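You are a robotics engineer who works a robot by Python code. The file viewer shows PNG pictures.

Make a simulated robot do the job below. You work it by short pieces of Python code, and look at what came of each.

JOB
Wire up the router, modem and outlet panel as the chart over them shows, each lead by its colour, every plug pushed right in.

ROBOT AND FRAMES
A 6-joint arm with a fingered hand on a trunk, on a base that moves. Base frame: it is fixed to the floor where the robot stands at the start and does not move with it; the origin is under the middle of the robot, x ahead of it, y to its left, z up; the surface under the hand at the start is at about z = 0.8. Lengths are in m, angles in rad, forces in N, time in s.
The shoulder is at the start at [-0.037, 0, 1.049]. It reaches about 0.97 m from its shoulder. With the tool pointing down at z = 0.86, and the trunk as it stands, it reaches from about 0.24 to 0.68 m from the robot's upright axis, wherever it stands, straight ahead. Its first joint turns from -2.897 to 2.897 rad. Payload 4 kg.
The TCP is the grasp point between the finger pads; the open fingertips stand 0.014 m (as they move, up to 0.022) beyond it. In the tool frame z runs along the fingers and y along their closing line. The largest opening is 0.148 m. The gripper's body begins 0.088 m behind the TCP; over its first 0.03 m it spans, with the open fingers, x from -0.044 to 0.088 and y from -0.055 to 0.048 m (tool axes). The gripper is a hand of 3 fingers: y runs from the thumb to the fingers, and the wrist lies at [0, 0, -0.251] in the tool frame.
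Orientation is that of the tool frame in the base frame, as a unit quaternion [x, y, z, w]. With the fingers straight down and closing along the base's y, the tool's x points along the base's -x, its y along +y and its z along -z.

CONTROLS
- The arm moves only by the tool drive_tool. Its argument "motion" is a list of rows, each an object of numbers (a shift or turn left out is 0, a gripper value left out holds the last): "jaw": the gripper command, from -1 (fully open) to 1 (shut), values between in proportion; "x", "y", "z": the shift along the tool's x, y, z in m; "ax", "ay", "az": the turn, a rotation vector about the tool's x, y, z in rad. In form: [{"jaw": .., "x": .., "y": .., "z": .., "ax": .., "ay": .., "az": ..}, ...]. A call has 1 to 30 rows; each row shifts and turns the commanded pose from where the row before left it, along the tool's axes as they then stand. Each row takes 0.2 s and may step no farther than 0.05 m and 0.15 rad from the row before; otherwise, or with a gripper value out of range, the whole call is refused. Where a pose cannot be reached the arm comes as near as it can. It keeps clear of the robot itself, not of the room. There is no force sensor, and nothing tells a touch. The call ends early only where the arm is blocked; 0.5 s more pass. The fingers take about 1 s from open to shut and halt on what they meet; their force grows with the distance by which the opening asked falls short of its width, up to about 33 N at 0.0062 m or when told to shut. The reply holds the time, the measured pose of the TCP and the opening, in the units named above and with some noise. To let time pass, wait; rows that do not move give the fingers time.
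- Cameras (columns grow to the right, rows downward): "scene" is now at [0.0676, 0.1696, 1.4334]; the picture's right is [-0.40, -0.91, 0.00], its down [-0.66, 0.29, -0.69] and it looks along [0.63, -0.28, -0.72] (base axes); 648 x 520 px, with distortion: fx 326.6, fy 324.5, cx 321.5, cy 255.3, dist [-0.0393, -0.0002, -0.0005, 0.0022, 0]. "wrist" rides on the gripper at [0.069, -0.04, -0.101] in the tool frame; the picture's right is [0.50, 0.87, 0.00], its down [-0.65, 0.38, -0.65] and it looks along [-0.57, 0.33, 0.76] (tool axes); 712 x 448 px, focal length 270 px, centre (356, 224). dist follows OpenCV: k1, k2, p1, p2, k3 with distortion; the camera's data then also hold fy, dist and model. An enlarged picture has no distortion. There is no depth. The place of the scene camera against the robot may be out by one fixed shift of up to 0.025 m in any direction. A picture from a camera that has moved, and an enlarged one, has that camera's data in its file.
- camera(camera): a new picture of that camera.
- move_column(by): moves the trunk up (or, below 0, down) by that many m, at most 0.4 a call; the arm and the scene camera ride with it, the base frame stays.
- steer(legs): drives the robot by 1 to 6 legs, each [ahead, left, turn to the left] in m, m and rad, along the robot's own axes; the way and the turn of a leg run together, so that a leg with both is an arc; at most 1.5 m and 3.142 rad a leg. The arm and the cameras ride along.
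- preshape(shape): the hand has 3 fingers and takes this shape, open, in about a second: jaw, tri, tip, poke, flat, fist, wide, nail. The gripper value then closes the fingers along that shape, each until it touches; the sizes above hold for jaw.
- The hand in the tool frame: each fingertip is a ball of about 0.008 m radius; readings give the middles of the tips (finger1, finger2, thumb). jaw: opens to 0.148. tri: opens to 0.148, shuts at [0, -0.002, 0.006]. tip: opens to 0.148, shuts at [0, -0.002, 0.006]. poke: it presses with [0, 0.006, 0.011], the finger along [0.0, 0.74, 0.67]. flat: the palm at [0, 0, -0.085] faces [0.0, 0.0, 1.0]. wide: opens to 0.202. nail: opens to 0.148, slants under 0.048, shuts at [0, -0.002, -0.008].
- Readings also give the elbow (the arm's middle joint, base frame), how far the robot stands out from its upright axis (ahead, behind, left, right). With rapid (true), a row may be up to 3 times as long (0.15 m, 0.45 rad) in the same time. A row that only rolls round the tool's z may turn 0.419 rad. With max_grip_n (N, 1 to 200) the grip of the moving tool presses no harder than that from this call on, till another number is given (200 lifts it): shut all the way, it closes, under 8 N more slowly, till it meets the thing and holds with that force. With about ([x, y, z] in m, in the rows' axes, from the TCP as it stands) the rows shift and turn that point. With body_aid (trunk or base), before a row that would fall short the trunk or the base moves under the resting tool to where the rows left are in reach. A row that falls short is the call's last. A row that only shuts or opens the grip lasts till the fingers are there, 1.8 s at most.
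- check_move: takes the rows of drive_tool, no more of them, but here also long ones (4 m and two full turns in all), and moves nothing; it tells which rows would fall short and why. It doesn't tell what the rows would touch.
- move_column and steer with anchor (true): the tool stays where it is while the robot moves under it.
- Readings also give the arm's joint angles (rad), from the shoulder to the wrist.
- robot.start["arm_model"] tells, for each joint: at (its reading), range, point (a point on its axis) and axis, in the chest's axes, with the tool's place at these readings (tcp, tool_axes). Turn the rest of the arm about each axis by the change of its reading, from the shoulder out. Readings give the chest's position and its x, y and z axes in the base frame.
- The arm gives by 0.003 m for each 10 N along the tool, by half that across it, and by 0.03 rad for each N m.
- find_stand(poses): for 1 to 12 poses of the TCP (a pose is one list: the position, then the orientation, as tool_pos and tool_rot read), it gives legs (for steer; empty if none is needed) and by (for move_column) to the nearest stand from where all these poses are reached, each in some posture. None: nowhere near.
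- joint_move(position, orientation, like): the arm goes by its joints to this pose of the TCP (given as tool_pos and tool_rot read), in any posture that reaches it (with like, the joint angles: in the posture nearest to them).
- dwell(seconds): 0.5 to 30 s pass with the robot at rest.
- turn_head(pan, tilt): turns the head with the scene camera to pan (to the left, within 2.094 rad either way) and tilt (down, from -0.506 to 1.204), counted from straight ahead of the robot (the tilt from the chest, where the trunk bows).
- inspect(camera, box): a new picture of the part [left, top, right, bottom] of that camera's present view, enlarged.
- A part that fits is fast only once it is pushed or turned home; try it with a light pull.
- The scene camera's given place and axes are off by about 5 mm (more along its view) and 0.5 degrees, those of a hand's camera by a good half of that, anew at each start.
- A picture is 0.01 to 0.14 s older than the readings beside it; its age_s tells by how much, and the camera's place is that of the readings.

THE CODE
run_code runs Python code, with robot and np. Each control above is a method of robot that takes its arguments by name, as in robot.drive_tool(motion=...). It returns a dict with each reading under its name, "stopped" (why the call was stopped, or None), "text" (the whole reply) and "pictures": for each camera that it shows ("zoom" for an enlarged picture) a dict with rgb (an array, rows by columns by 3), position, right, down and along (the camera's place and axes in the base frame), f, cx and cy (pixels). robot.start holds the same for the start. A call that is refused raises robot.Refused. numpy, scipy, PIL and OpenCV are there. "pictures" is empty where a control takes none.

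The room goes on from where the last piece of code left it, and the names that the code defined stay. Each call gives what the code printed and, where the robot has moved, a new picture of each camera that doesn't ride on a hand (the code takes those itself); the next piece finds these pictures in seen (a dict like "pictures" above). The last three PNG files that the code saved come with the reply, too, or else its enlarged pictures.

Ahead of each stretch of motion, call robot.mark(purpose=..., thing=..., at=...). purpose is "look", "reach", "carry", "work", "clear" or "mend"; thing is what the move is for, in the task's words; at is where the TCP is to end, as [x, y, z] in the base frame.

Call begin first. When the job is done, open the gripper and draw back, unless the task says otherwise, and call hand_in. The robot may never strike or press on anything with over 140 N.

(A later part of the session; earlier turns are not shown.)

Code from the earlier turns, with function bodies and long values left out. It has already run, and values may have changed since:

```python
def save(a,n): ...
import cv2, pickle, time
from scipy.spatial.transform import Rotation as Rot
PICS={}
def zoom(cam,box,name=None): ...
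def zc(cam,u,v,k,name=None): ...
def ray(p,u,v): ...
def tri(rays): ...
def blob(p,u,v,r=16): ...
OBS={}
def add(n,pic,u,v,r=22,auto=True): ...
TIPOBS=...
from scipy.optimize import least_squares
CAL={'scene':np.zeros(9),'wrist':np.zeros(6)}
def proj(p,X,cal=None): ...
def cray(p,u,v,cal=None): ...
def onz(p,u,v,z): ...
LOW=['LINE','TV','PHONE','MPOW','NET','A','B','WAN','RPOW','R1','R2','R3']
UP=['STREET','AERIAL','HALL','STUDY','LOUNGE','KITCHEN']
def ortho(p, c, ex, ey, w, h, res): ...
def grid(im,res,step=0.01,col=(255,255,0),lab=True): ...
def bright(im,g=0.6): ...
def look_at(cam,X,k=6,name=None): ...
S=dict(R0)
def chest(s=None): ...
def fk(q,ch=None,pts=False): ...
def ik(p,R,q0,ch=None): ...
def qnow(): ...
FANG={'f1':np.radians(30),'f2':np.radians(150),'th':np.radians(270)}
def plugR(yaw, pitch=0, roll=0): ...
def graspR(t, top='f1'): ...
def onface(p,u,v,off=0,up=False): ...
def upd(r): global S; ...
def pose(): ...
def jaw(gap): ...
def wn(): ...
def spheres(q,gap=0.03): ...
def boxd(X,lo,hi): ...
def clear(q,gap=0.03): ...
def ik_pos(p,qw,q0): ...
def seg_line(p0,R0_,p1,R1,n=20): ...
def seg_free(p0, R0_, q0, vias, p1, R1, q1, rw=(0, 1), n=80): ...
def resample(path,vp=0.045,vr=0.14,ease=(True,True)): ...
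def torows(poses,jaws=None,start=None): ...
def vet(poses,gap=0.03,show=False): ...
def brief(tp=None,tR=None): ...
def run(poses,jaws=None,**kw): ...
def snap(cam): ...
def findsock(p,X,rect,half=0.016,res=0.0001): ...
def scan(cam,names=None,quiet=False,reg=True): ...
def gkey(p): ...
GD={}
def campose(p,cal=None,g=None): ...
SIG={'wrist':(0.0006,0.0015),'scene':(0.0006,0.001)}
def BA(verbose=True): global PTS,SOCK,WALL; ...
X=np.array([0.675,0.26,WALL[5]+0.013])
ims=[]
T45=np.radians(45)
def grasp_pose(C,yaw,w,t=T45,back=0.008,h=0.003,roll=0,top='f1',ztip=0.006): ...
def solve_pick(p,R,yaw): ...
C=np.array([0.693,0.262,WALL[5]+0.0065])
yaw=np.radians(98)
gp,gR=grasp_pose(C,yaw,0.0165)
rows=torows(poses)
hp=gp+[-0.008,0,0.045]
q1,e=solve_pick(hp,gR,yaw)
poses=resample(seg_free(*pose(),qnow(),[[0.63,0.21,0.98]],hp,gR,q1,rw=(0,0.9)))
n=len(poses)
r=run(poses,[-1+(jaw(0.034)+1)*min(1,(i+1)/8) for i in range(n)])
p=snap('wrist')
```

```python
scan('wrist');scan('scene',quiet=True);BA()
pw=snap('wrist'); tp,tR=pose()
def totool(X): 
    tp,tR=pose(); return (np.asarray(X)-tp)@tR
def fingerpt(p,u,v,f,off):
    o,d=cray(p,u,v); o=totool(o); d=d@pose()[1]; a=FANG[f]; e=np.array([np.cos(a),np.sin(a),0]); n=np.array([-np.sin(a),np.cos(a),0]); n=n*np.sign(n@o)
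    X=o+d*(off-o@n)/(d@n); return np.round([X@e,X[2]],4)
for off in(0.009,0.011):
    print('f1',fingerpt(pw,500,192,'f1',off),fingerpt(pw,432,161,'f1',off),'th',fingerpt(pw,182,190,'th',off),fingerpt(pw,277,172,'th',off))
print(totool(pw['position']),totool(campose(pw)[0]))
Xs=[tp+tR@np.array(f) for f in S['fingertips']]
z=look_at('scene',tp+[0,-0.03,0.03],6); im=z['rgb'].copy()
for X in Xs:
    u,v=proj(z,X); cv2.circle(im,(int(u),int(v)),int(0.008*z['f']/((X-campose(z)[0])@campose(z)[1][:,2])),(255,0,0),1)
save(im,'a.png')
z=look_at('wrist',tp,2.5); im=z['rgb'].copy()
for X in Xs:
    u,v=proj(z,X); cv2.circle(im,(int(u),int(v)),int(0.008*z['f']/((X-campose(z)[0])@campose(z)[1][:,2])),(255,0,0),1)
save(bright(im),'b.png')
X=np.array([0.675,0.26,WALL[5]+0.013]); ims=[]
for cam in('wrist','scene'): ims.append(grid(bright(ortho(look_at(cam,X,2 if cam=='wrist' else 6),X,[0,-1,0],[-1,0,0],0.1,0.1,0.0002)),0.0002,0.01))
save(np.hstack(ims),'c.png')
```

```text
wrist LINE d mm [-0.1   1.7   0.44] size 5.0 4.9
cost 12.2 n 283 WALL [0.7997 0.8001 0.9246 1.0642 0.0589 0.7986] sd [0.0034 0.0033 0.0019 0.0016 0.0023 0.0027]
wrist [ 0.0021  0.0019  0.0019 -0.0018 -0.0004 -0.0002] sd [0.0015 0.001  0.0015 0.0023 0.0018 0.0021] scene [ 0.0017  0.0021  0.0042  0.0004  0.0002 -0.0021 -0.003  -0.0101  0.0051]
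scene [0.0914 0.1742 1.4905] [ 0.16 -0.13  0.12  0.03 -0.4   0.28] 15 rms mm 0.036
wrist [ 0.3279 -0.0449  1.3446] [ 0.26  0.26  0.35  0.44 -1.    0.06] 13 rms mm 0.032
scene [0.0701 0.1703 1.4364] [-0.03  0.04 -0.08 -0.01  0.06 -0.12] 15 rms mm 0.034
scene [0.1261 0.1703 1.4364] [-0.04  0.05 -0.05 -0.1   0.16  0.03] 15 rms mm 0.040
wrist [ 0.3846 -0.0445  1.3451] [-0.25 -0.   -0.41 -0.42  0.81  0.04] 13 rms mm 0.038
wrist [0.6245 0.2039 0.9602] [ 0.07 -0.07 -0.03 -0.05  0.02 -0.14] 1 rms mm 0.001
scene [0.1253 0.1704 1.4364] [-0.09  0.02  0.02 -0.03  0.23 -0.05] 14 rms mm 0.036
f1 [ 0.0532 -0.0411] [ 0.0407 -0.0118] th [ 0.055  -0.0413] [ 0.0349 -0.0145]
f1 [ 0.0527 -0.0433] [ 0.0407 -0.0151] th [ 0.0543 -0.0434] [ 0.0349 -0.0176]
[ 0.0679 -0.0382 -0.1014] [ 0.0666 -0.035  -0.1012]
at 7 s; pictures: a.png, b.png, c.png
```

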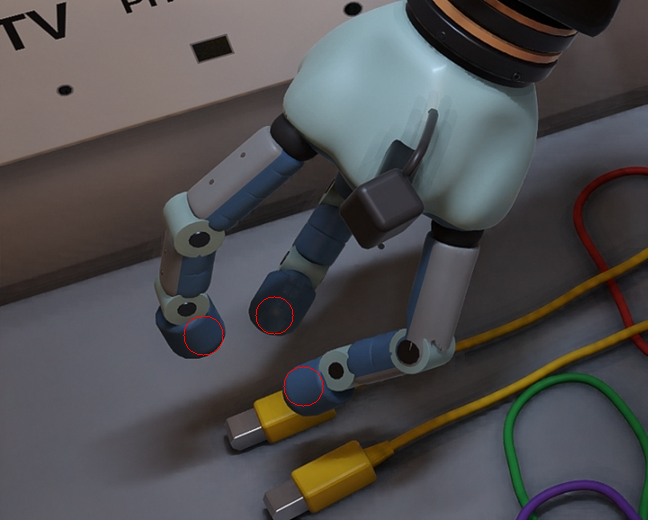

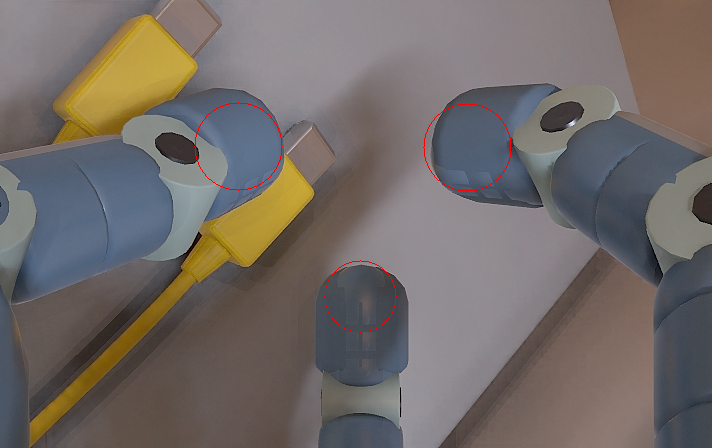

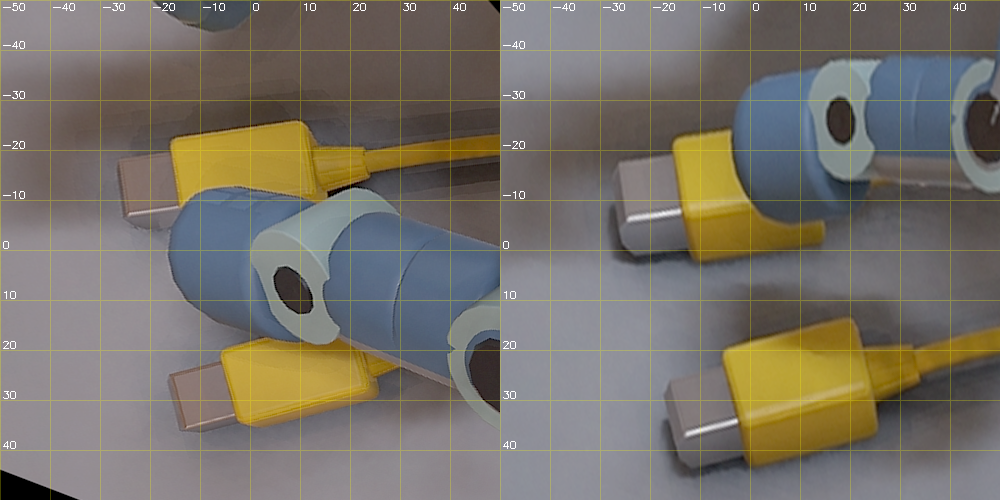

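```python
from scipy.ndimage import map_coordinates, gaussian_filter1d
# plug frame: origin at centre of the body's FRONT face, x forward
DIM={'box':dict(L=0.028,W=0.0165,H=0.013,r=0.0015,l=0.012,w=0.0117,h=0.008,bl=0.010,b0=0.0042,b1=0.003),
     'barrel':dict(L=0.028,W=0.013,l=0.010,w=0.0055,bl=0.010,b0=0.0042,b1=0.003),
     'jack':dict(L=0.028,W=0.0135,l=0.014,w=0.0035,bl=0.010,b0=0.0042,b1=0.003)}
_th=np.linspace(0,2*np.pi,48,endpoint=False); CIR=np.c_[0*_th,np.cos(_th),np.sin(_th)]
_i=np.arange(200)+0.5; _z=1-2*_i/200; SPH=np.c_[np.sqrt(1-_z**2)*np.cos(2.399963*_i),np.sqrt(1-_z**2)*np.sin(2.399963*_i),_z]
COR=np.array([[a,b,c] for a in(-1,1) for b in(-1,1) for c in(-1,1)])
def rbox(c,h,r): return (np.array(c)+(COR*(np.array(h)-r))[:,None]+r*SPH[None]).reshape(-1,3)
def parts(kind,d):
    boot=np.vstack([CIR*d['b0']+[-d['L'],0,0],CIR*d['b1']+[-d['L']-d['bl'],0,0]])
    if kind=='box': return [rbox([-d['L']/2,0,0],[d['L']/2,d['W']/2,d['H']/2],d['r']),rbox([d['l']/2-0.001,0,0],[d['l']/2+0.001,d['w']/2,d['h']/2],0.0006),boot]
    return [np.vstack([CIR*d['W']/2,CIR*d['W']/2+[-d['L'],0,0]]),np.vstack([CIR*d['w']/2,SPH*d['w']/2+[d['l']-d['w']/2,0,0]]),boot]
def fingermask(p,s=None,grow=0.0012):
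    s=s or S; tp=np.array(s['tool_pos']); tR=Rot.from_quat(s['tool_rot']).as_matrix(); m=np.zeros(p['rgb'].shape[:2],np.uint8); o,R=campose(p); out=[]
    for f,tip in zip(('f1','f2','th'),s['fingertips']):
        a=FANG[f]; e=np.array([np.cos(a),np.sin(a),0]); r=np.array(tip)@e
        ch=[(e*(r+0.002)+[0,0,0.003],0.0095),(e*(r*0.8+0.019)+[0,0,-0.014],0.0115),(e*(0.044+r*0.42)+[0,0,-0.042],0.0125),(e*0.037+[0,0,-0.09],0.012)]
        for (A,ra),(B,rb) in zip(ch,ch[1:]):
            X=tp+np.vstack([A+SPH*(ra+grow),B+SPH*(rb+grow)])@tR.T
            if (((X-o)@R)[:,2]).min()<0.005: continue
            h=cv2.convexHull(proj(p,X).astype(np.float32))[:,0]; out.append((h,np.linalg.norm(tp+tR@A-o)))
    return out
def inhull(h,U,margin=0):
    h=np.asarray(h,float); e=np.roll(h,-1,0)-h; L=np.linalg.norm(e,axis=1); k=L>1e-6; n=np.c_[e[:,1],-e[:,0]][k]/L[k,None]; h=h[k]
    n*=np.sign(((h-h.mean(0))*n).sum(1))[:,None]
    return (U@n.T-(h*n).sum(1)).max(1)<margin
def contour(p,kind,d,O,R,step=0.0007):
    PV=parts(kind,d); hs=[]; out=[]; o,Rc=campose(p); sc=p['f']/((O-o)@Rc[:,2])
    for V in PV:
        U=proj(p,O+V@R.T); idx=cv2.convexHull(U.astype(np.float32),returnPoints=False)[:,0]; hs.append((idx,U))
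    off=np.cumsum([0]+[len(V) for V in PV])
    for k,(idx,U) in enumerate(hs):
        h=U[idx]; e=np.roll(h,-1,0)-h; L=np.linalg.norm(e,axis=1); cs=np.r_[0,np.cumsum(L)]; t=np.arange(0,cs[-1],max(step*sc,2.0))
        j=np.minimum(np.searchsorted(cs,t,side='right')-1,len(L)-1); f=(t-cs[j])/np.maximum(L[j],1e-9); P=h[j]+e[j]*f[:,None]; n=np.c_[e[j,1],-e[j,0]]/np.maximum(L[j,None],1e-9); n*=np.sign(((P-h.mean(0))*n).sum(1))[:,None]
        keep=np.ones(len(P),bool)
        for k2,(i2,U2) in enumerate(hs):
            if k2!=k: keep&=~inhull(U2[i2],P,0.0004*sc)
        ia=idx[j]; ib=np.roll(idx,-1)[j]
        if k==2: keep&=~((ia>=48)&(ib>=48))
        out.append(np.c_[ia+off[k],ib+off[k],f,P,n,np.full(len(P),k)][keep])
    C=np.vstack(out); H,W=p['rgb'].shape[:2]; keep=(C[:,3]>3)&(C[:,3]<W-4)&(C[:,4]>3)&(C[:,4]<H-4)
    V=np.vstack(PV); X=O+(V[C[:,0].astype(int)]*(1-C[:,2:3])+V[C[:,1].astype(int)]*C[:,2:3])@R.T; dist=np.linalg.norm(X-o,axis=1)
    for h,dd in p.get('fm',[]): keep&=~(inhull(h,C[:,3:5])&(dd<dist+0.012))
    return C[keep],sc
def edges(p,C,rng,chroma):
    if 'lab' not in p: p['lab']=cv2.GaussianBlur(cv2.cvtColor((np.asarray(p['rgb'])/255.).astype(np.float32),cv2.COLOR_RGB2Lab),(0,0),0.8)
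    t=np.arange(-np.ceil(rng)-2,np.ceil(rng)+2.01,0.5); U=C[:,None,3:5]+t[None,:,None]*C[:,None,5:7]; tg=np.c_[-C[:,6],C[:,5]]
    prof=sum(np.stack([map_coordinates(p['lab'][...,c],[(U+k*tg[:,None])[...,1],(U+k*tg[:,None])[...,0]],order=1,mode='nearest') for c in range(3)],-1) for k in(-1,0,1))/3
    g=gaussian_filter1d(prof,1.5,axis=1,order=1)*2; wl=np.where((C[:,7]!=1)&chroma,0.35,1.0)
    g=np.sqrt((g[...,0]*wl[:,None])**2+g[...,1]**2+g[...,2]**2); gw=g*np.exp(-0.5*(t/rng)**2*1.2)
    j=np.clip(gw.argmax(1),1,len(t)-2); i=np.arange(len(C)); a,b,c=g[i,j-1],g[i,j],g[i,j+1]
    dt=np.clip(0.25*(a-c)/np.minimum(a-2*b+c,-1e-6),-0.5,0.5)
    return t[j]+dt,np.clip(b/2.0,0,1)*(np.abs(t[j])<=rng+0.5)
def fitplug(pics,kind,O,R,chroma=True,prior=None,fitd=(),rngs=(0.003,0.002,0.0012,0.0007,0.0004,0.0004),show=None,shift=False):
    d=dict(DIM[kind]); O=np.array(O,float); R=np.array(R); sh=np.zeros((len(pics),2)); O0,R0_=O.copy(),R.copy()
    for it,rg in enumerate(rngs):
        D=[]
        for k,p in enumerate(pics):
            C,sc=contour(p,kind,d,O,R); C[:,3:5]+=sh[k]
            if len(C)==0: D.append(None); continue
            t,w=edges(p,C,max(rg*sc,1.5),chroma); D.append((C,C[:,3:5]+t[:,None]*C[:,5:7],w,sc))
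        fd=fitd if it>=2 else ()
        def un(x):
            dd=dict(d)
            for k,n in enumerate(fd): dd[n]=d[n]+x[6+k]
            return O+x[:3],R@Rot.from_rotvec(x[3:6]).as_matrix(),dd,sh+(x[6+len(fd):].reshape(-1,2)*1e4 if shift else 0)
        def res(x):
            O1,R1,dd,s1=un(x); V=np.vstack(parts(kind,dd)); r=[]
            for k,(p,dat) in enumerate(zip(pics,D)):
                if dat is None: continue
                C,E,w,sc=dat; X=V[C[:,0].astype(int)]*(1-C[:,2:3])+V[C[:,1].astype(int)]*C[:,2:3]
                r.append(((proj(p,O1+X@R1.T)+s1[k]-E)*C[:,5:7]).sum(1)*w/max(0.5,sc*rg*0.2))
                if shift: r.append(s1[k]/sc/(1e-5 if k==0 else 0.0005))
            r.append((O1-O0)/0.01); r.append(Rot.from_matrix(R0_.T@R1).as_rotvec()/np.array([0.3 if kind=='box' else 0.001,0.3,0.3]))
            if prior: r.append(np.ravel(prior(O1,R1)))
            return np.concatenate(r)
        s=least_squares(res,np.zeros(6+len(fd)+(2*len(pics) if shift else 0)),loss='cauchy',x_scale=[0.001]*3+[0.05]*3+[0.001]*(len(fd)+(2*len(pics) if shift else 0)),max_nfev=15); O,R,d,sh=un(s.x)
    inl=[]; ims=[]
    for k,(p,dat) in enumerate(zip(pics,D)):
        if dat is None: continue
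        C,sc=contour(p,kind,d,O,R); C[:,3:5]+=sh[k]; t,w=edges(p,C,max(0.0006*sc,1.5),chroma); good=(np.abs(t)<max(1.0,0.00015*sc))&(w>0.3); inl.append('%d/%d'%(good.sum(),len(C)))
        if show:
            c=proj(p,O-R[:,0]*0.011); k_=560/(0.066*sc); M=np.array([[k_,0,280-k_*c[0]],[0,k_,280-k_*c[1]]]); im=cv2.warpAffine(bright(p['rgb']),M,(560,560),flags=cv2.INTER_CUBIC)
            for u,gd in zip(C[:,3:5],good): cv2.circle(im,tuple(int(round(v*8)) for v in M@np.r_[u,1]),10,(0,255,0) if gd else (255,0,255),-1,cv2.LINE_AA,3)
            ims.append(im)
    if show: save(np.hstack(ims),show)
    print('plug',O,'ypr deg',np.round(Rot.from_matrix(R).as_euler('ZYX',degrees=True),1),'inl',inl,{n:round(d[n]*1000,2) for n in fitd},np.round(sh,1).tolist() if shift else '')
    return O,R,d
def plugpic(cam,X,size=0.075):
    p0=snap(cam); o,R=campose(p0); z=((X-o)@R)[2]; H=p0['rgb'].shape[0]
    p=zc(cam,*proj(p0,X),float(np.clip(H/(p0['f']*size/z),1.2,6))); p['fm']=fingermask(p); return p
def flat(O,R): return [R[2,0]/0.002,R[2,1]/0.002]
# sizes from the earlier two views of the pink, red, purple and green plugs
for kind,c,yw,pw_,ps_ in [('box',[0.470,0.084],188,'w_b','s2_b'),('box',[0.382,0.051],128,'w_a','s2_b'),('barrel',[0.306,0.105],196,'w_a','s2_a'),('jack',[0.358,0.232],171,'w_a','s2_a')]:
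    pass
c=np.array([0.655,0.25,WALL[5]+0.0065])
pp=[plugpic('wrist',c),plugpic('scene',c)]
O,R,d=fitplug(pp,'box',[0.648,0.264,WALL[5]+0.0065],plugR(np.radians(105)),prior=flat,fitd=('L','W','H','l','w','h'),show='a.png')
c=np.array([0.692,0.262,WALL[5]+0.0065])
pp=[plugpic('wrist',c),plugpic('scene',c)]
O,R,d=fitplug(pp,'box',[0.690,0.276,WALL[5]+0.0065],plugR(np.radians(98)),prior=flat,show='b.png')
```

```text
plug [0.6477 0.2646 0.8059] ypr deg [104.4   0.3  -0. ] inl ['96/101', '140/160'] {'L': np.float64(28.01), 'W': np.float64(15.77), 'H': np.float64(12.36), 'l': np.float64(11.43), 'w': np.float64(11.95), 'h': np.float64(8.35)} 
plug [0.6886 0.2738 0.8077] ypr deg [98.2  1.2 -0.1] inl ['54/118', '75/108'] {}
at 7 s; pictures: a.png, b.png
```

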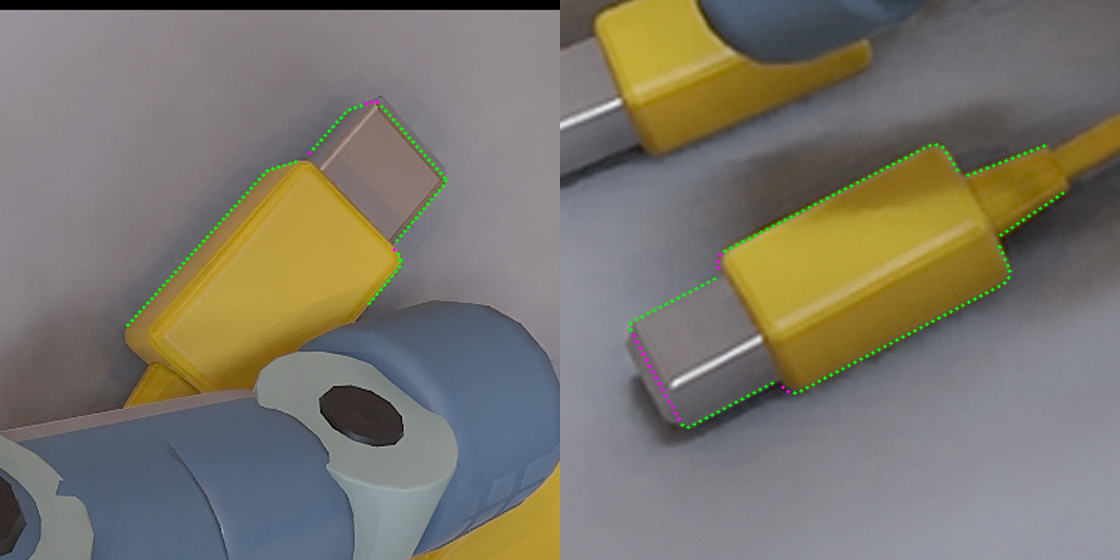

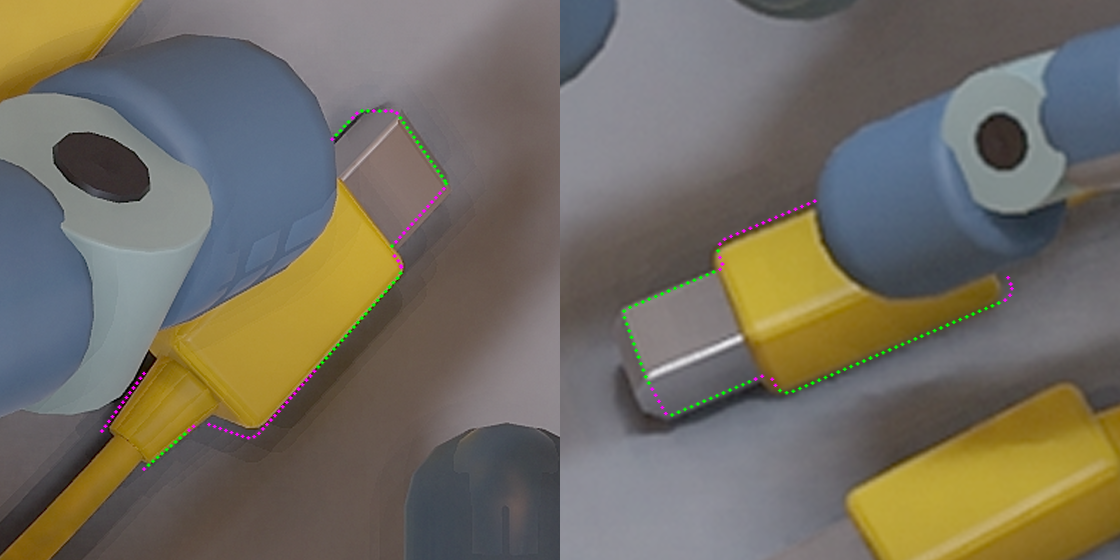

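```python
DIM['box'].update(L=0.028,W=0.0158,H=0.0123,l=0.013,w=0.0118,h=0.0082,c=0.0018,ci=0.0012,r=0.0014,b0=0.0040,b1=0.0027)
def parts(kind,d):
    boot=np.vstack([CIR*d['b0']+[-d['L'],0,0],CIR*d['b1']+[-d['L']-d['bl'],0,0]])
    if kind=='box':
        l1=d['l']-d['c']
        return [rbox([-d['L']/2,0,0],[d['L']/2,d['W']/2,d['H']/2],d['r']),np.vstack([rbox([l1/2-0.001,0,0],[l1/2+0.001,d['w']/2,d['h']/2],0.0004),COR[4:]*[d['l'],d['w']/2-d['ci'],d['h']/2-d['ci']]]),boot]
    return [np.vstack([CIR*d['W']/2,CIR*d['W']/2+[-d['L'],0,0]]),np.vstack([CIR*d['w']/2,SPH*d['w']/2+[d['l']-d['w']/2,0,0]]),boot]
c=np.array([0.655,0.25,WALL[5]+0.0065]); p2=[plugpic('wrist',c),plugpic('scene',c)]
O2,R2_,d=fitplug(p2,'box',[0.648,0.264,0.806],plugR(np.radians(104.4)),prior=flat,fitd=('L','W','H','l','w','h','c','ci','r','b0','b1'),show='a.png')
O,R,d=fitplug(pp,'box',[0.689,0.274,0.806],plugR(np.radians(98)),prior=flat,fitd=('L','W','H','l','w','h','c','ci','r','b0','b1'),show='b.png')
save(np.hstack([bright(look_at('wrist',O2+R2_[:,0]*0.005,6)['rgb'])[:,130:580],bright(look_at('wrist',O+R[:,0]*0.005,6)['rgb'])[:,130:580]]),'c.png')
```

```text
plug [0.6477 0.2649 0.8059] ypr deg [104.5   0.1  -0. ] inl ['96/102', '157/163'] {'L': np.float64(28.42), 'W': np.float64(15.9), 'H': np.float64(12.94), 'l': np.float64(12.45), 'w': np.float64(11.86), 'h': np.float64(8.24), 'c': np.float64(1.33), 'ci': np.float64(1.44), 'r': np.float64(2.08), 'b0': np.float64(4.26), 'b1': np.float64(2.79)} 
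plug [0.6897 0.2749 0.8061] ypr deg [98.3  0.  -0. ] inl ['108/117', '96/106'] {'L': np.float64(27.43), 'W': np.float64(16.44), 'H': np.float64(12.84), 'l': np.float64(13.12), 'w': np.float64(12.85), 'h': np.float64(7.13), 'c': np.float64(1.25), 'ci': np.float64(2.84), 'r': np.float64(2.35), 'b0': np.float64(4.43), 'b1': np.float64(2.93)}
at 7 s; pictures: a.png, b.png, c.png
```

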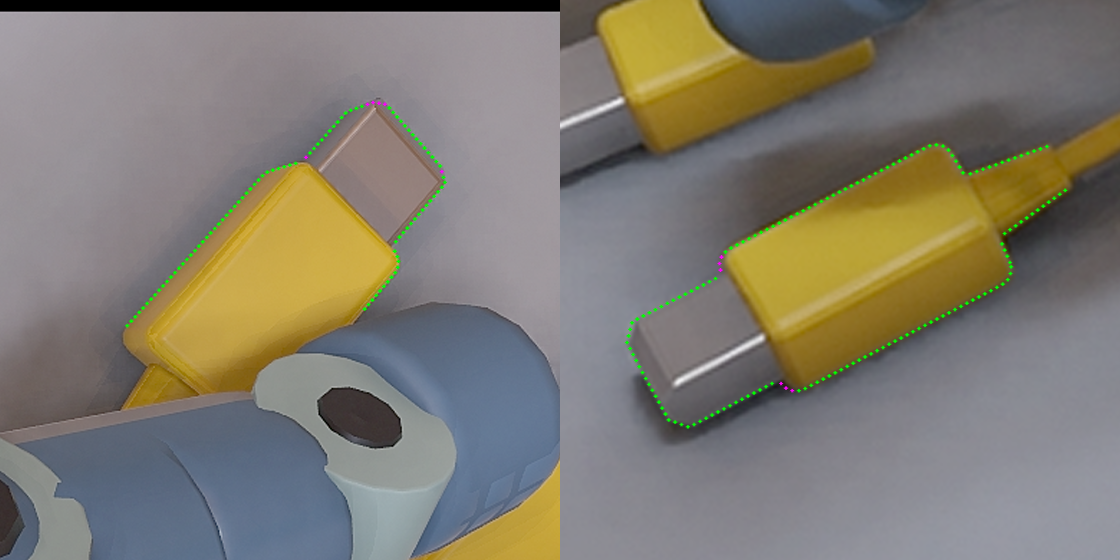

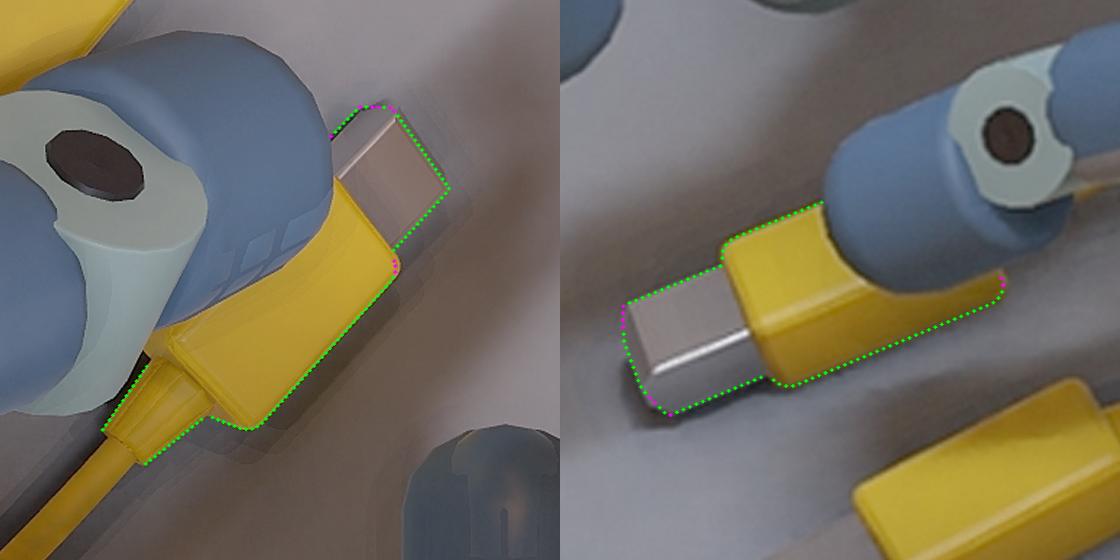

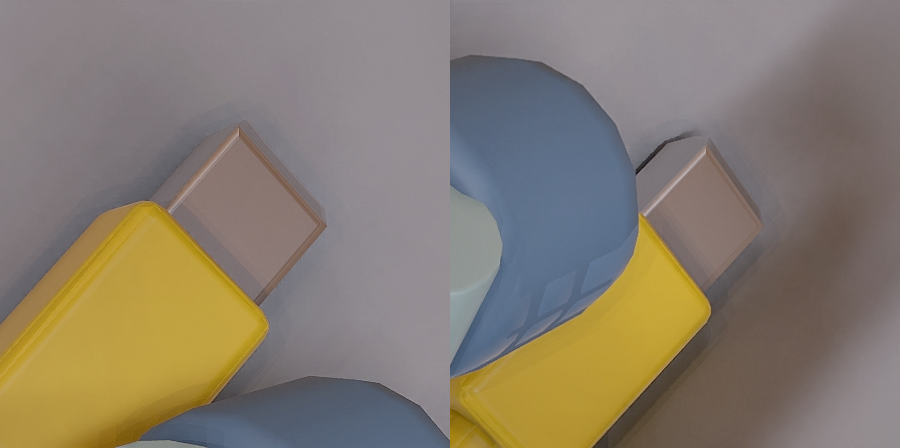

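```python
DIM['box'].update(L=0.028,W=0.016,H=0.0125,l=0.012,w=0.0117,h=0.008,c=0.0003,ci=0.0003,r=0.0016,b0=0.0042,b1=0.0028)
MT=np.array([0.0693,-0.04,-0.101]); _a=np.array([-0.5658,0.3267,0.7571]);_a/=np.linalg.norm(_a); _r=np.array([0.5,0.8660254,0]); MR=np.array([_r,np.cross(_a,_r),_a]).T
def cpose(p):
    R=np.array([p['right'],p['down'],p['along']]).T; U,_,Vt=np.linalg.svd(R); R=U@Vt; o=np.array(p['position'],float); g=GD.get(gkey(p))
    if g is not None: o=o+g[:3]; R=Rot.from_rotvec(g[3:]).as_matrix()@R
    Rt=R@MR.T; return o-Rt@MT,Rt
def run(poses,jaws=None,start=None,**kw):
    rows=torows(poses,jaws,start)
    for i in range(0,len(rows),30):
        r=upd(robot.drive_tool(motion=rows[i:i+30],**kw))
        if r['stopped']: print(r['text']); break
    brief(*poses[-1]); return r
def tips():
    return np.round([np.array(t)@[np.cos(FANG[f]),np.sin(FANG[f]),0] for f,t in zip(('f1','f2','th'),S['fingertips'])],4),[t[2] for t in S['fingertips']]
O,R,d=fitplug(pp,'box',O,R,prior=flat)
cp_,cR_=cpose(pp[0]); print(cp_,pose()[0],Rot.from_matrix(cR_@pose()[1].T).as_rotvec())
yaw=np.arctan2(R[1,0],R[0,0]); T50=np.radians(50)
gp,gR=grasp_pose(O,yaw,0.016,t=T50,back=0.0225,h=0.0045)
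mid=gp+[0,0,0.018]
poses=resample(seg_line(cp_,cR_,mid,gR),vp=0.015)+resample(seg_line(mid,gR,gp,gR),vp=0.008,ease=(False,True)); vet(poses)
r=run(poses,[jaw(0.030)]*len(poses),start=(cp_,cR_)); print(tips())
pp=[plugpic('wrist',O-R[:,0]*0.01),plugpic('scene',O-R[:,0]*0.01)]
O1,R1_,d=fitplug(pp,'box',O,R,prior=flat,show='a.png'); print(cpose(pp[0])[0]-gp)
save(bright(snap('wrist')['rgb']),'b.png')
```

```text
plug [0.6898 0.2746 0.8061] ypr deg [98.1 -0.  -0. ] inl ['82/120', '86/106'] {} 
[0.687  0.2567 0.8606] [0.6847 0.2568 0.8605] [ 0.0017  0.0006 -0.0006]
rows 6 maxdq 0.06 ikerr 0.0000 limit 0.59 q_end [-0.09  1.18  0.63  0.89  1.34 -0.88] {'table': (0.002, 'tip', 5), 'wall': (0.056, 'wrist', 5), 'right': (0.392, 'fore', 1), 'low': (0.011, 'wrist', 5), 'up': (0.016, 'wrist', 0)}
t 8.8 pos [0.6899 0.2539 0.8233] gap 0.0299 q [-0.09  1.16  0.67  0.89  1.32 -0.9 ] stopped None | err mm [-2.9  0.2  1.8] rot [ 0.0001 -0.0049  0.0014]
(array([0.0223, 0.0218, 0.0231]), [0.0054, 0.0054, 0.0061])
plug [0.6901 0.2759 0.8059] ypr deg [99.1 -1.5  0. ] inl ['106/145', '106/124'] {} 
[-0.0004  0.0004  0.0019]
at 9 s; pictures: scene, a.png, b.png
```

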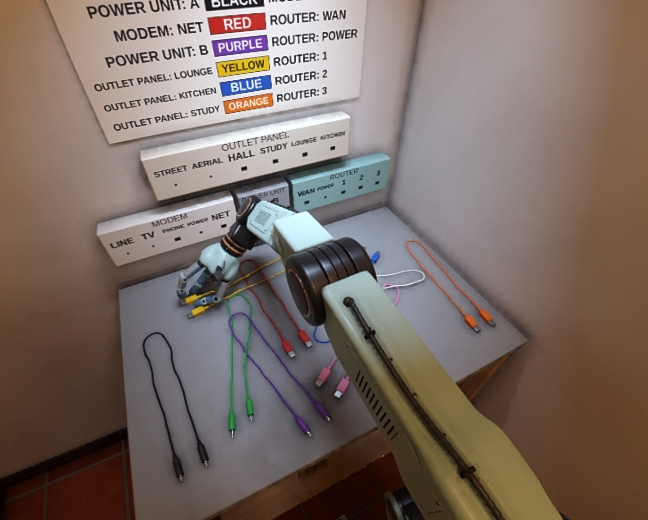

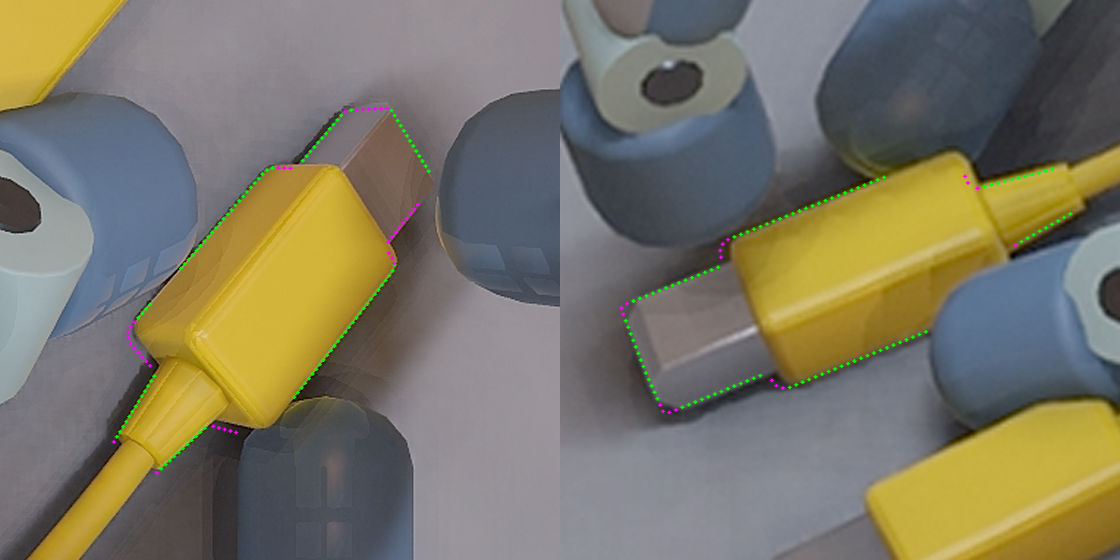

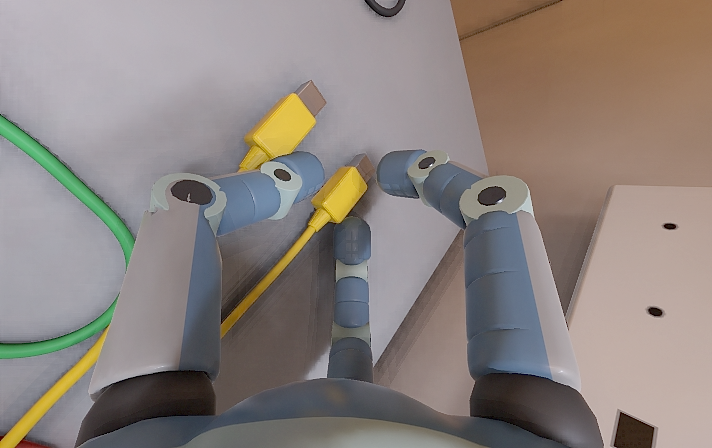

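```python
r=upd(robot.drive_tool(motion=[{'jaw':1.0}],max_grip_n=20)); brief(gp,gR); print(tips(),S['fingertips'])
pp=[plugpic('wrist',O-R[:,0]*0.01),plugpic('scene',O-R[:,0]*0.01)]
O1,R1_,d=fitplug(pp,'box',O,R,show='a.png'); print(cpose(pp[0])[0]-gp)
save(bright(pp[0]['rgb']),'b.png');save(bright(pp[1]['rgb']),'c.png')
```

```text
t 10.0 pos [0.6899 0.2539 0.8234] gap 0.0126 q [-0.09  1.16  0.67  0.89  1.32 -0.9 ] stopped None | err mm [-2.9  0.2  1.9] rot [ 0.0001 -0.0049  0.0014]
(array([0.0074, 0.0162, 0.0189]), [0.0056, 0.0071, 0.0056]) [[0.0059, 0.0045, 0.0056], [-0.0137, 0.0086, 0.0071], [0.0001, -0.0189, 0.0056]]
plug [0.6859 0.2751 0.8075] ypr deg [100.7  -1.1   0.1] inl ['55/84', '69/90'] {} 
[-0.0005  0.0004  0.002 ]
at 10 s; pictures: scene, a.png, b.png, c.png
```

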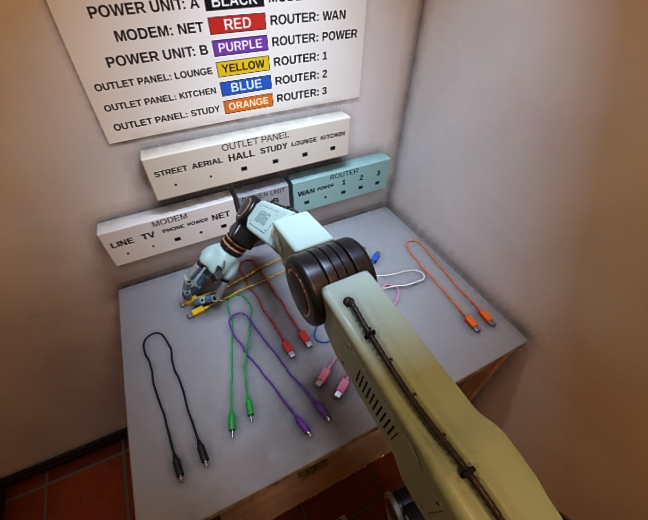

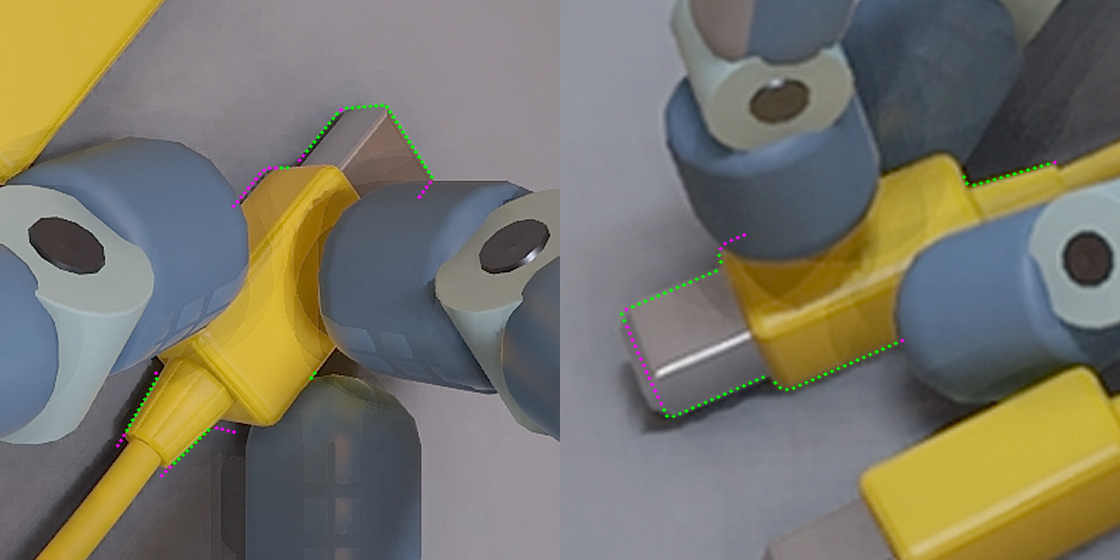

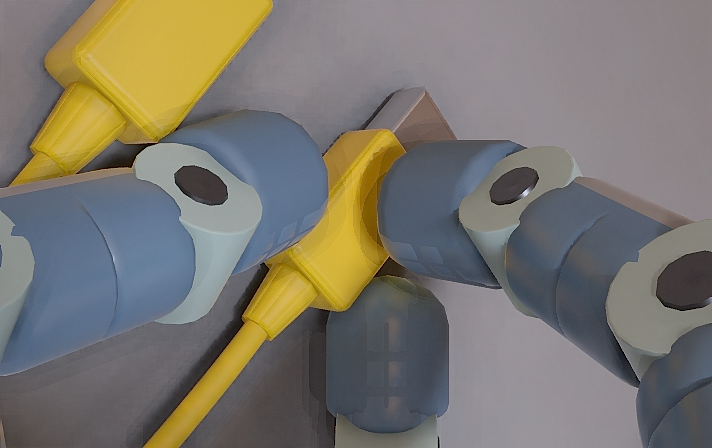

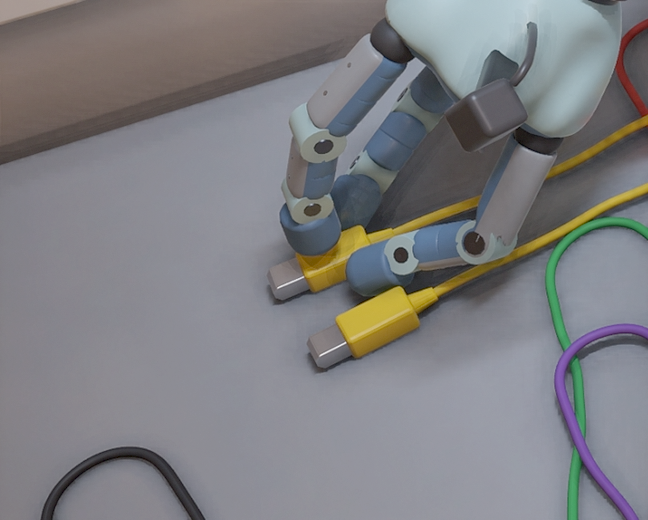

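```python
def shift(d,n=1,j=None,dR=None,about=None,**kw):
    p,R=pose(); d=np.asarray(d,float); rows=[]
    R1=R if dR is None else Rot.from_rotvec(dR).as_matrix()@R
    p1=p+d if about is None else about+d+R1@R.T@(p-about)
    poses=seg_line(p,R,p1,R1,n)[1:]
    return torows(poses,[j]*n if not isinstance(j,list) else j)
c0=cpose(snap('wrist'))[0]; p0=pose()[0]
robot.mark(purpose='reach',thing='yellow lead, first plug',at=(p0-[0,0,0.0035]).tolist())
rows=[{'jaw':jaw(0.026)}]+shift([0,0,-0.0035],1)
r=upd(robot.drive_tool(motion=rows)); brief(); print(tips(),'moved',cpose(snap('wrist'))[0]-c0,pose()[0]-p0)
pp=[plugpic('wrist',O-R[:,0]*0.01),plugpic('scene',O-R[:,0]*0.01)]
O1,R1_,d=fitplug(pp,'box',O,R,prior=flat,show='a.png')
def tipsin(O,R,p):
    cp,cR=cpose(p); return np.round((cp+np.array(S['fingertips'])@cR.T-O)@R*1000,1)
print(tipsin(O1,R1_,pp[0]))
```

```text
t 11.3 pos [0.6909 0.2524 0.8207] gap 0.0255 q [-0.09  1.16  0.67  0.89  1.32 -0.9 ] stopped None
(array([0.0212, 0.0221, 0.021 ]), [0.0054, 0.0057, 0.0061]) moved [-0.0002 -0.0008 -0.0028] [ 0.001  -0.0015 -0.0027]
plug [0.6859 0.2742 0.8073] ypr deg [98.6  0.  -0. ] inl ['62/140', '110/127'] {} 
[[ -3.8  -3.9  26.1]
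 [-24.2 -22.6   1.9]
 [-23.8  14.8   1. ]]
at 11 s; pictures: scene, a.png
```

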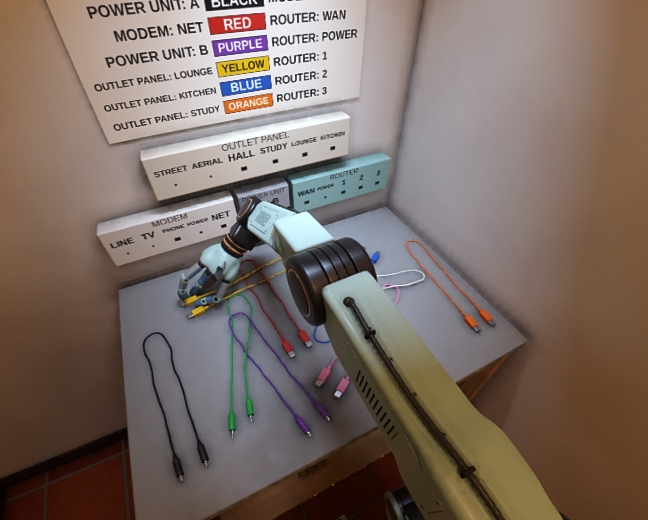

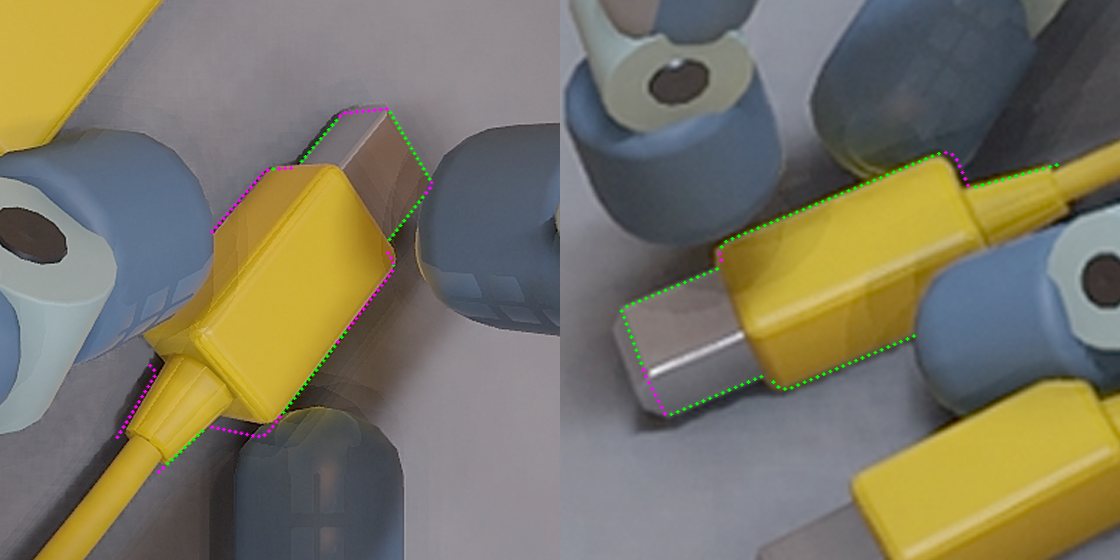

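```python
Oa,Ra,d=fitplug(pp[:1],'box',O1+[0.002,0.001,-0.002],R1_,prior=flat,show='a.png'); print(tipsin(Oa,Ra,pp[0]))
Ob,Rb,d=fitplug(pp,'box',Oa,Ra,prior=flat,show='b.png',shift=True,fitd=('L','W','H','l','w','h')); print(tipsin(Ob,Rb,pp[0]))
save(bright(pp[0]['rgb']),'c.png'); print(pp[0]['f'])
```

```text
plug [0.6869 0.2763 0.8049] ypr deg [99.1 -0.  -0. ] inl ['102/138'] {} 
[[ -5.7  -2.4  28.5]
 [-26.2 -21.1   4.3]
 [-25.6  16.4   3.4]]
plug [0.6858 0.2751 0.807 ] ypr deg [99.  0.  0.] inl ['118/137', '119/126'] {'L': np.float64(27.32), 'W': np.float64(15.13), 'H': np.float64(13.08), 'l': np.float64(11.55), 'w': np.float64(12.57), 'h': np.float64(7.21)} [[-0.0, -0.0], [1.5, -1.0]]
[[ -4.8  -3.7  26.3]
 [-25.3 -22.4   2.1]
 [-24.6  15.1   1.2]]
844.8
at 11 s; pictures: a.png, b.png, c.png
```

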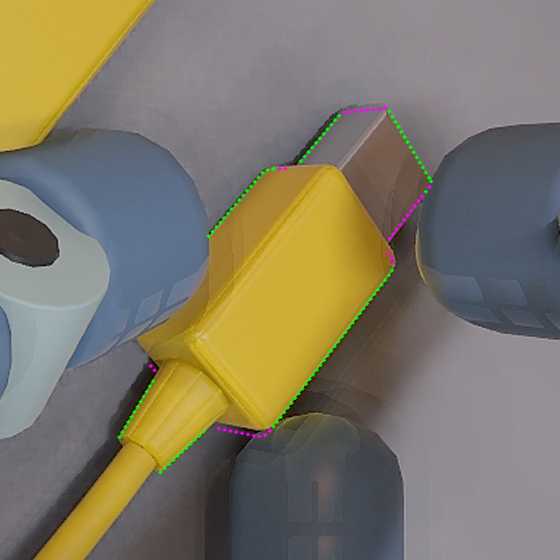

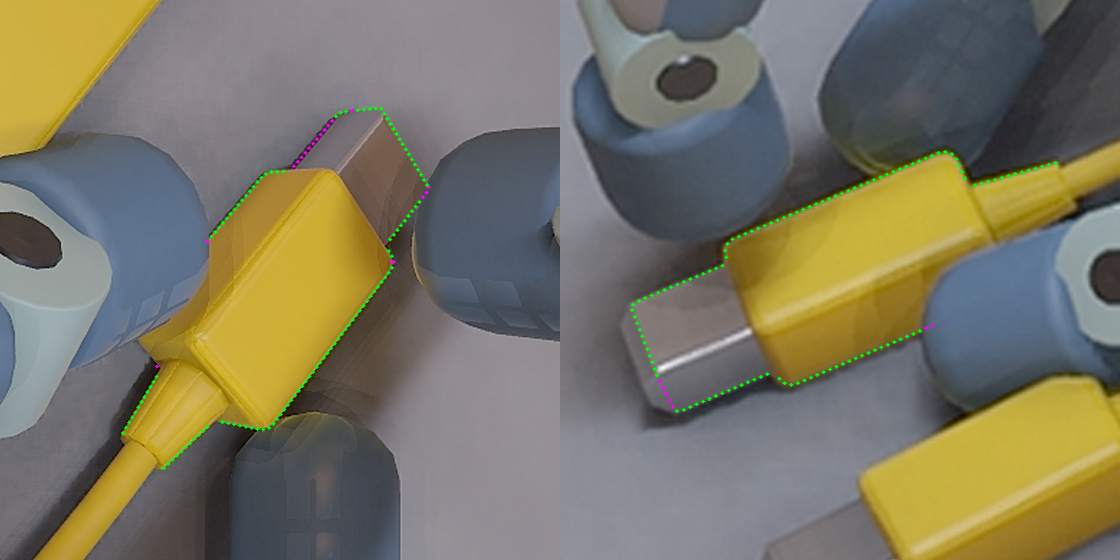

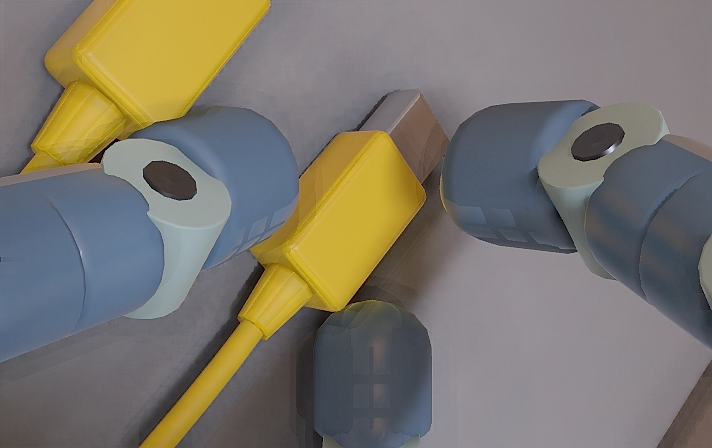

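```python
def inhand(O,R,p):
    cp,cR=cpose(p); return (O-cp)@cR,cR.T@R
def fromhand(H,p):
    cp,cR=cpose(p); return cp+cR@H[0],cR@H[1]
H=inhand(Oa,Ra,pp[0]); PPA=pp
robot.mark(purpose='carry',thing='yellow lead, first plug',at=[0.785,-0.2,0.935])
rows=[{'jaw':1.0}]+shift([-0.004,0,0.012],1)+shift([-0.012,0,0.025],1)
r=upd(robot.drive_tool(motion=rows,max_grip_n=25)); brief(); print(tips())
O1,R1_=fromhand(H,snap('wrist'))
pp=[plugpic('wrist',O1-R1_[:,0]*0.01),plugpic('scene',O1-R1_[:,0]*0.01)]
O1,R1_,d=fitplug(pp,'box',O1,R1_,show='a.png',shift=True);print(tipsin(O1,R1_,pp[0]))
save(bright(pp[0]['rgb']),'b.png');save(bright(pp[1]['rgb']),'c.png')
```

```text
t 12.6 pos [0.6742 0.2545 0.8576] gap 0.0121 q [-0.09  1.02  0.86  0.9   1.28 -0.94] stopped None
(array([0.0024, 0.0158, 0.0146]), [0.0029, 0.0047, 0.0069])
plug [0.6755 0.2819 0.8343] ypr deg [105.4 -18.1  15.1] inl ['12/76', '21/97'] {} [[0.0, -0.0], [1.2, -3.3]]
[[-14.1  13.1  26.7]
 [-22.8  -1.2  24.5]
 [-18.7  23.5  14.4]]
at 13 s; pictures: scene, a.png, b.png, c.png
```

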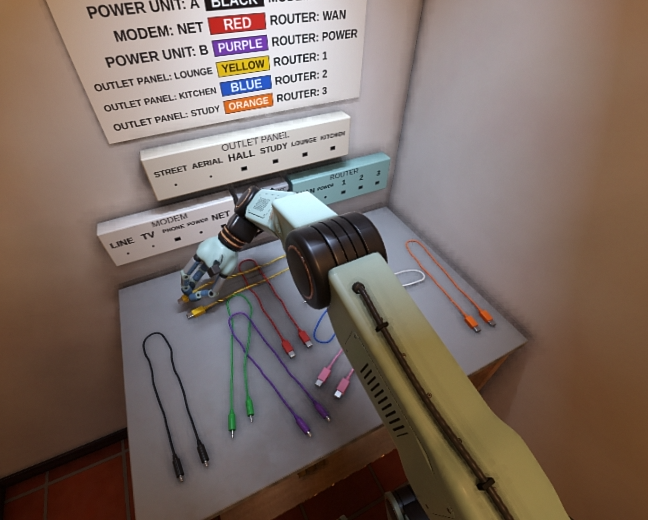

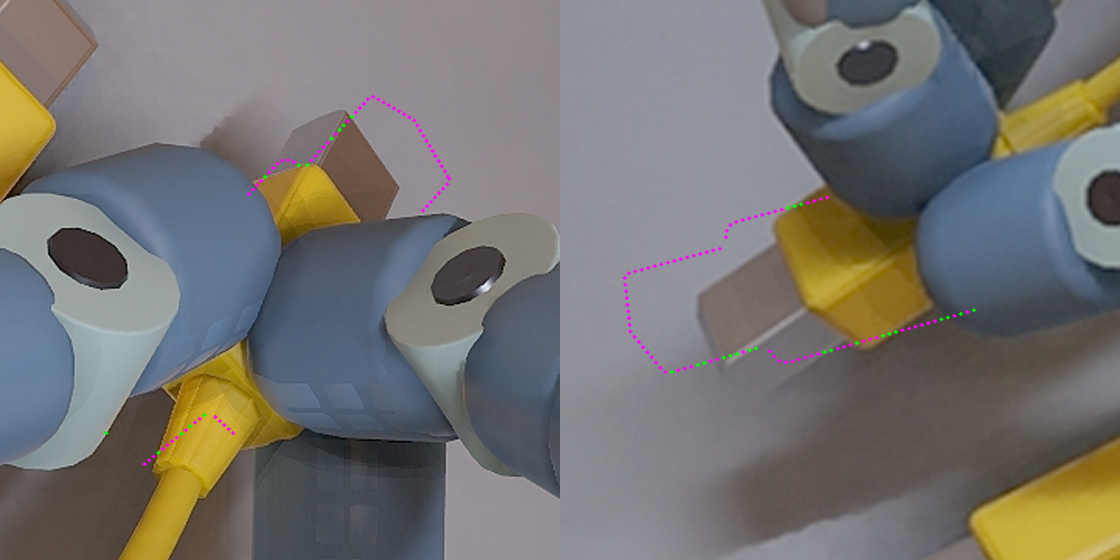

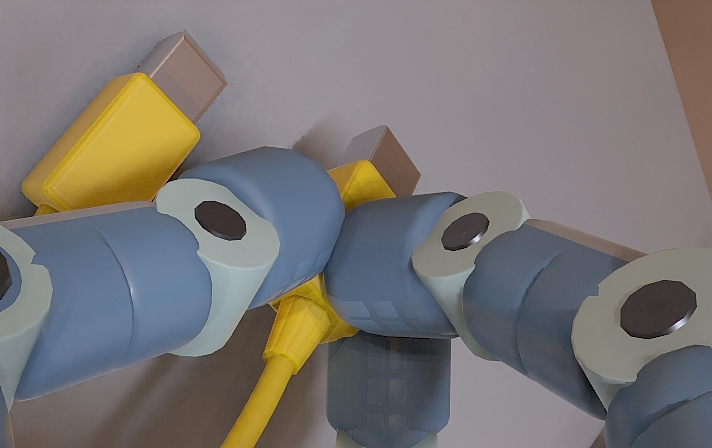

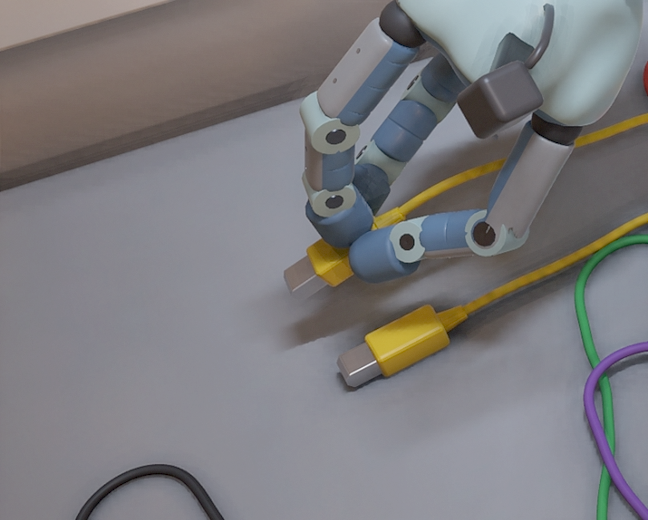

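```python
print(S['fingertips'])
O0,R0p=fromhand(H,pp[0]); piv=O0-R0p[:,0]*0.024+R0p[:,2]*0.003
for pit in (15,25,35):
    Rg=R0p@plugR(0,np.radians(pit)); Og=piv+Rg@R0p.T@(O0-piv)+[0,0,-0.002]
    O1,R1_,d=fitplug(pp,'box',Og,Rg,show='p%d.png'%pit,shift=True,rngs=(0.004,0.003,0.002,0.0012,0.0007,0.0004,0.0004));print(tipsin(O1,R1_,pp[0]))
```

```text
[[0.0019, 0.0015, 0.0029], [-0.0132, 0.0088, 0.0047], [0.0, -0.0146, 0.0069]]
plug [0.6714 0.2737 0.8396] ypr deg [97.1 20.  -4.4] inl ['44/57', '71/85'] {} [[0.0, 0.0], [1.2, 2.1]]
[[-20.6  -3.6  11.4]
 [-22.  -16.8   1.1]
 [-20.4  10.1   1.8]]
plug [0.6833 0.2821 0.8163] ypr deg [113.7   3.   22.3] inl ['20/64', '41/94'] {} [[-0.0, -0.0], [16.6, -2.7]]
[[-20.7  30.2  31.2]
 [-28.5  15.6  27.8]
 [-19.7  38.7  16.9]]
plug [0.6707 0.2679 0.8276] ypr deg [100.9  40.7 -14.3] inl ['11/37', '13/76'] {} [[-0.0, 0.0], [-12.4, 0.4]]
[[-27.2  -7.3  14.9]
 [-25.9 -18.2   2. ]
 [-22.5   7.6   9.1]]
at 13 s; pictures: p15.png, p25.png, p35.png
```

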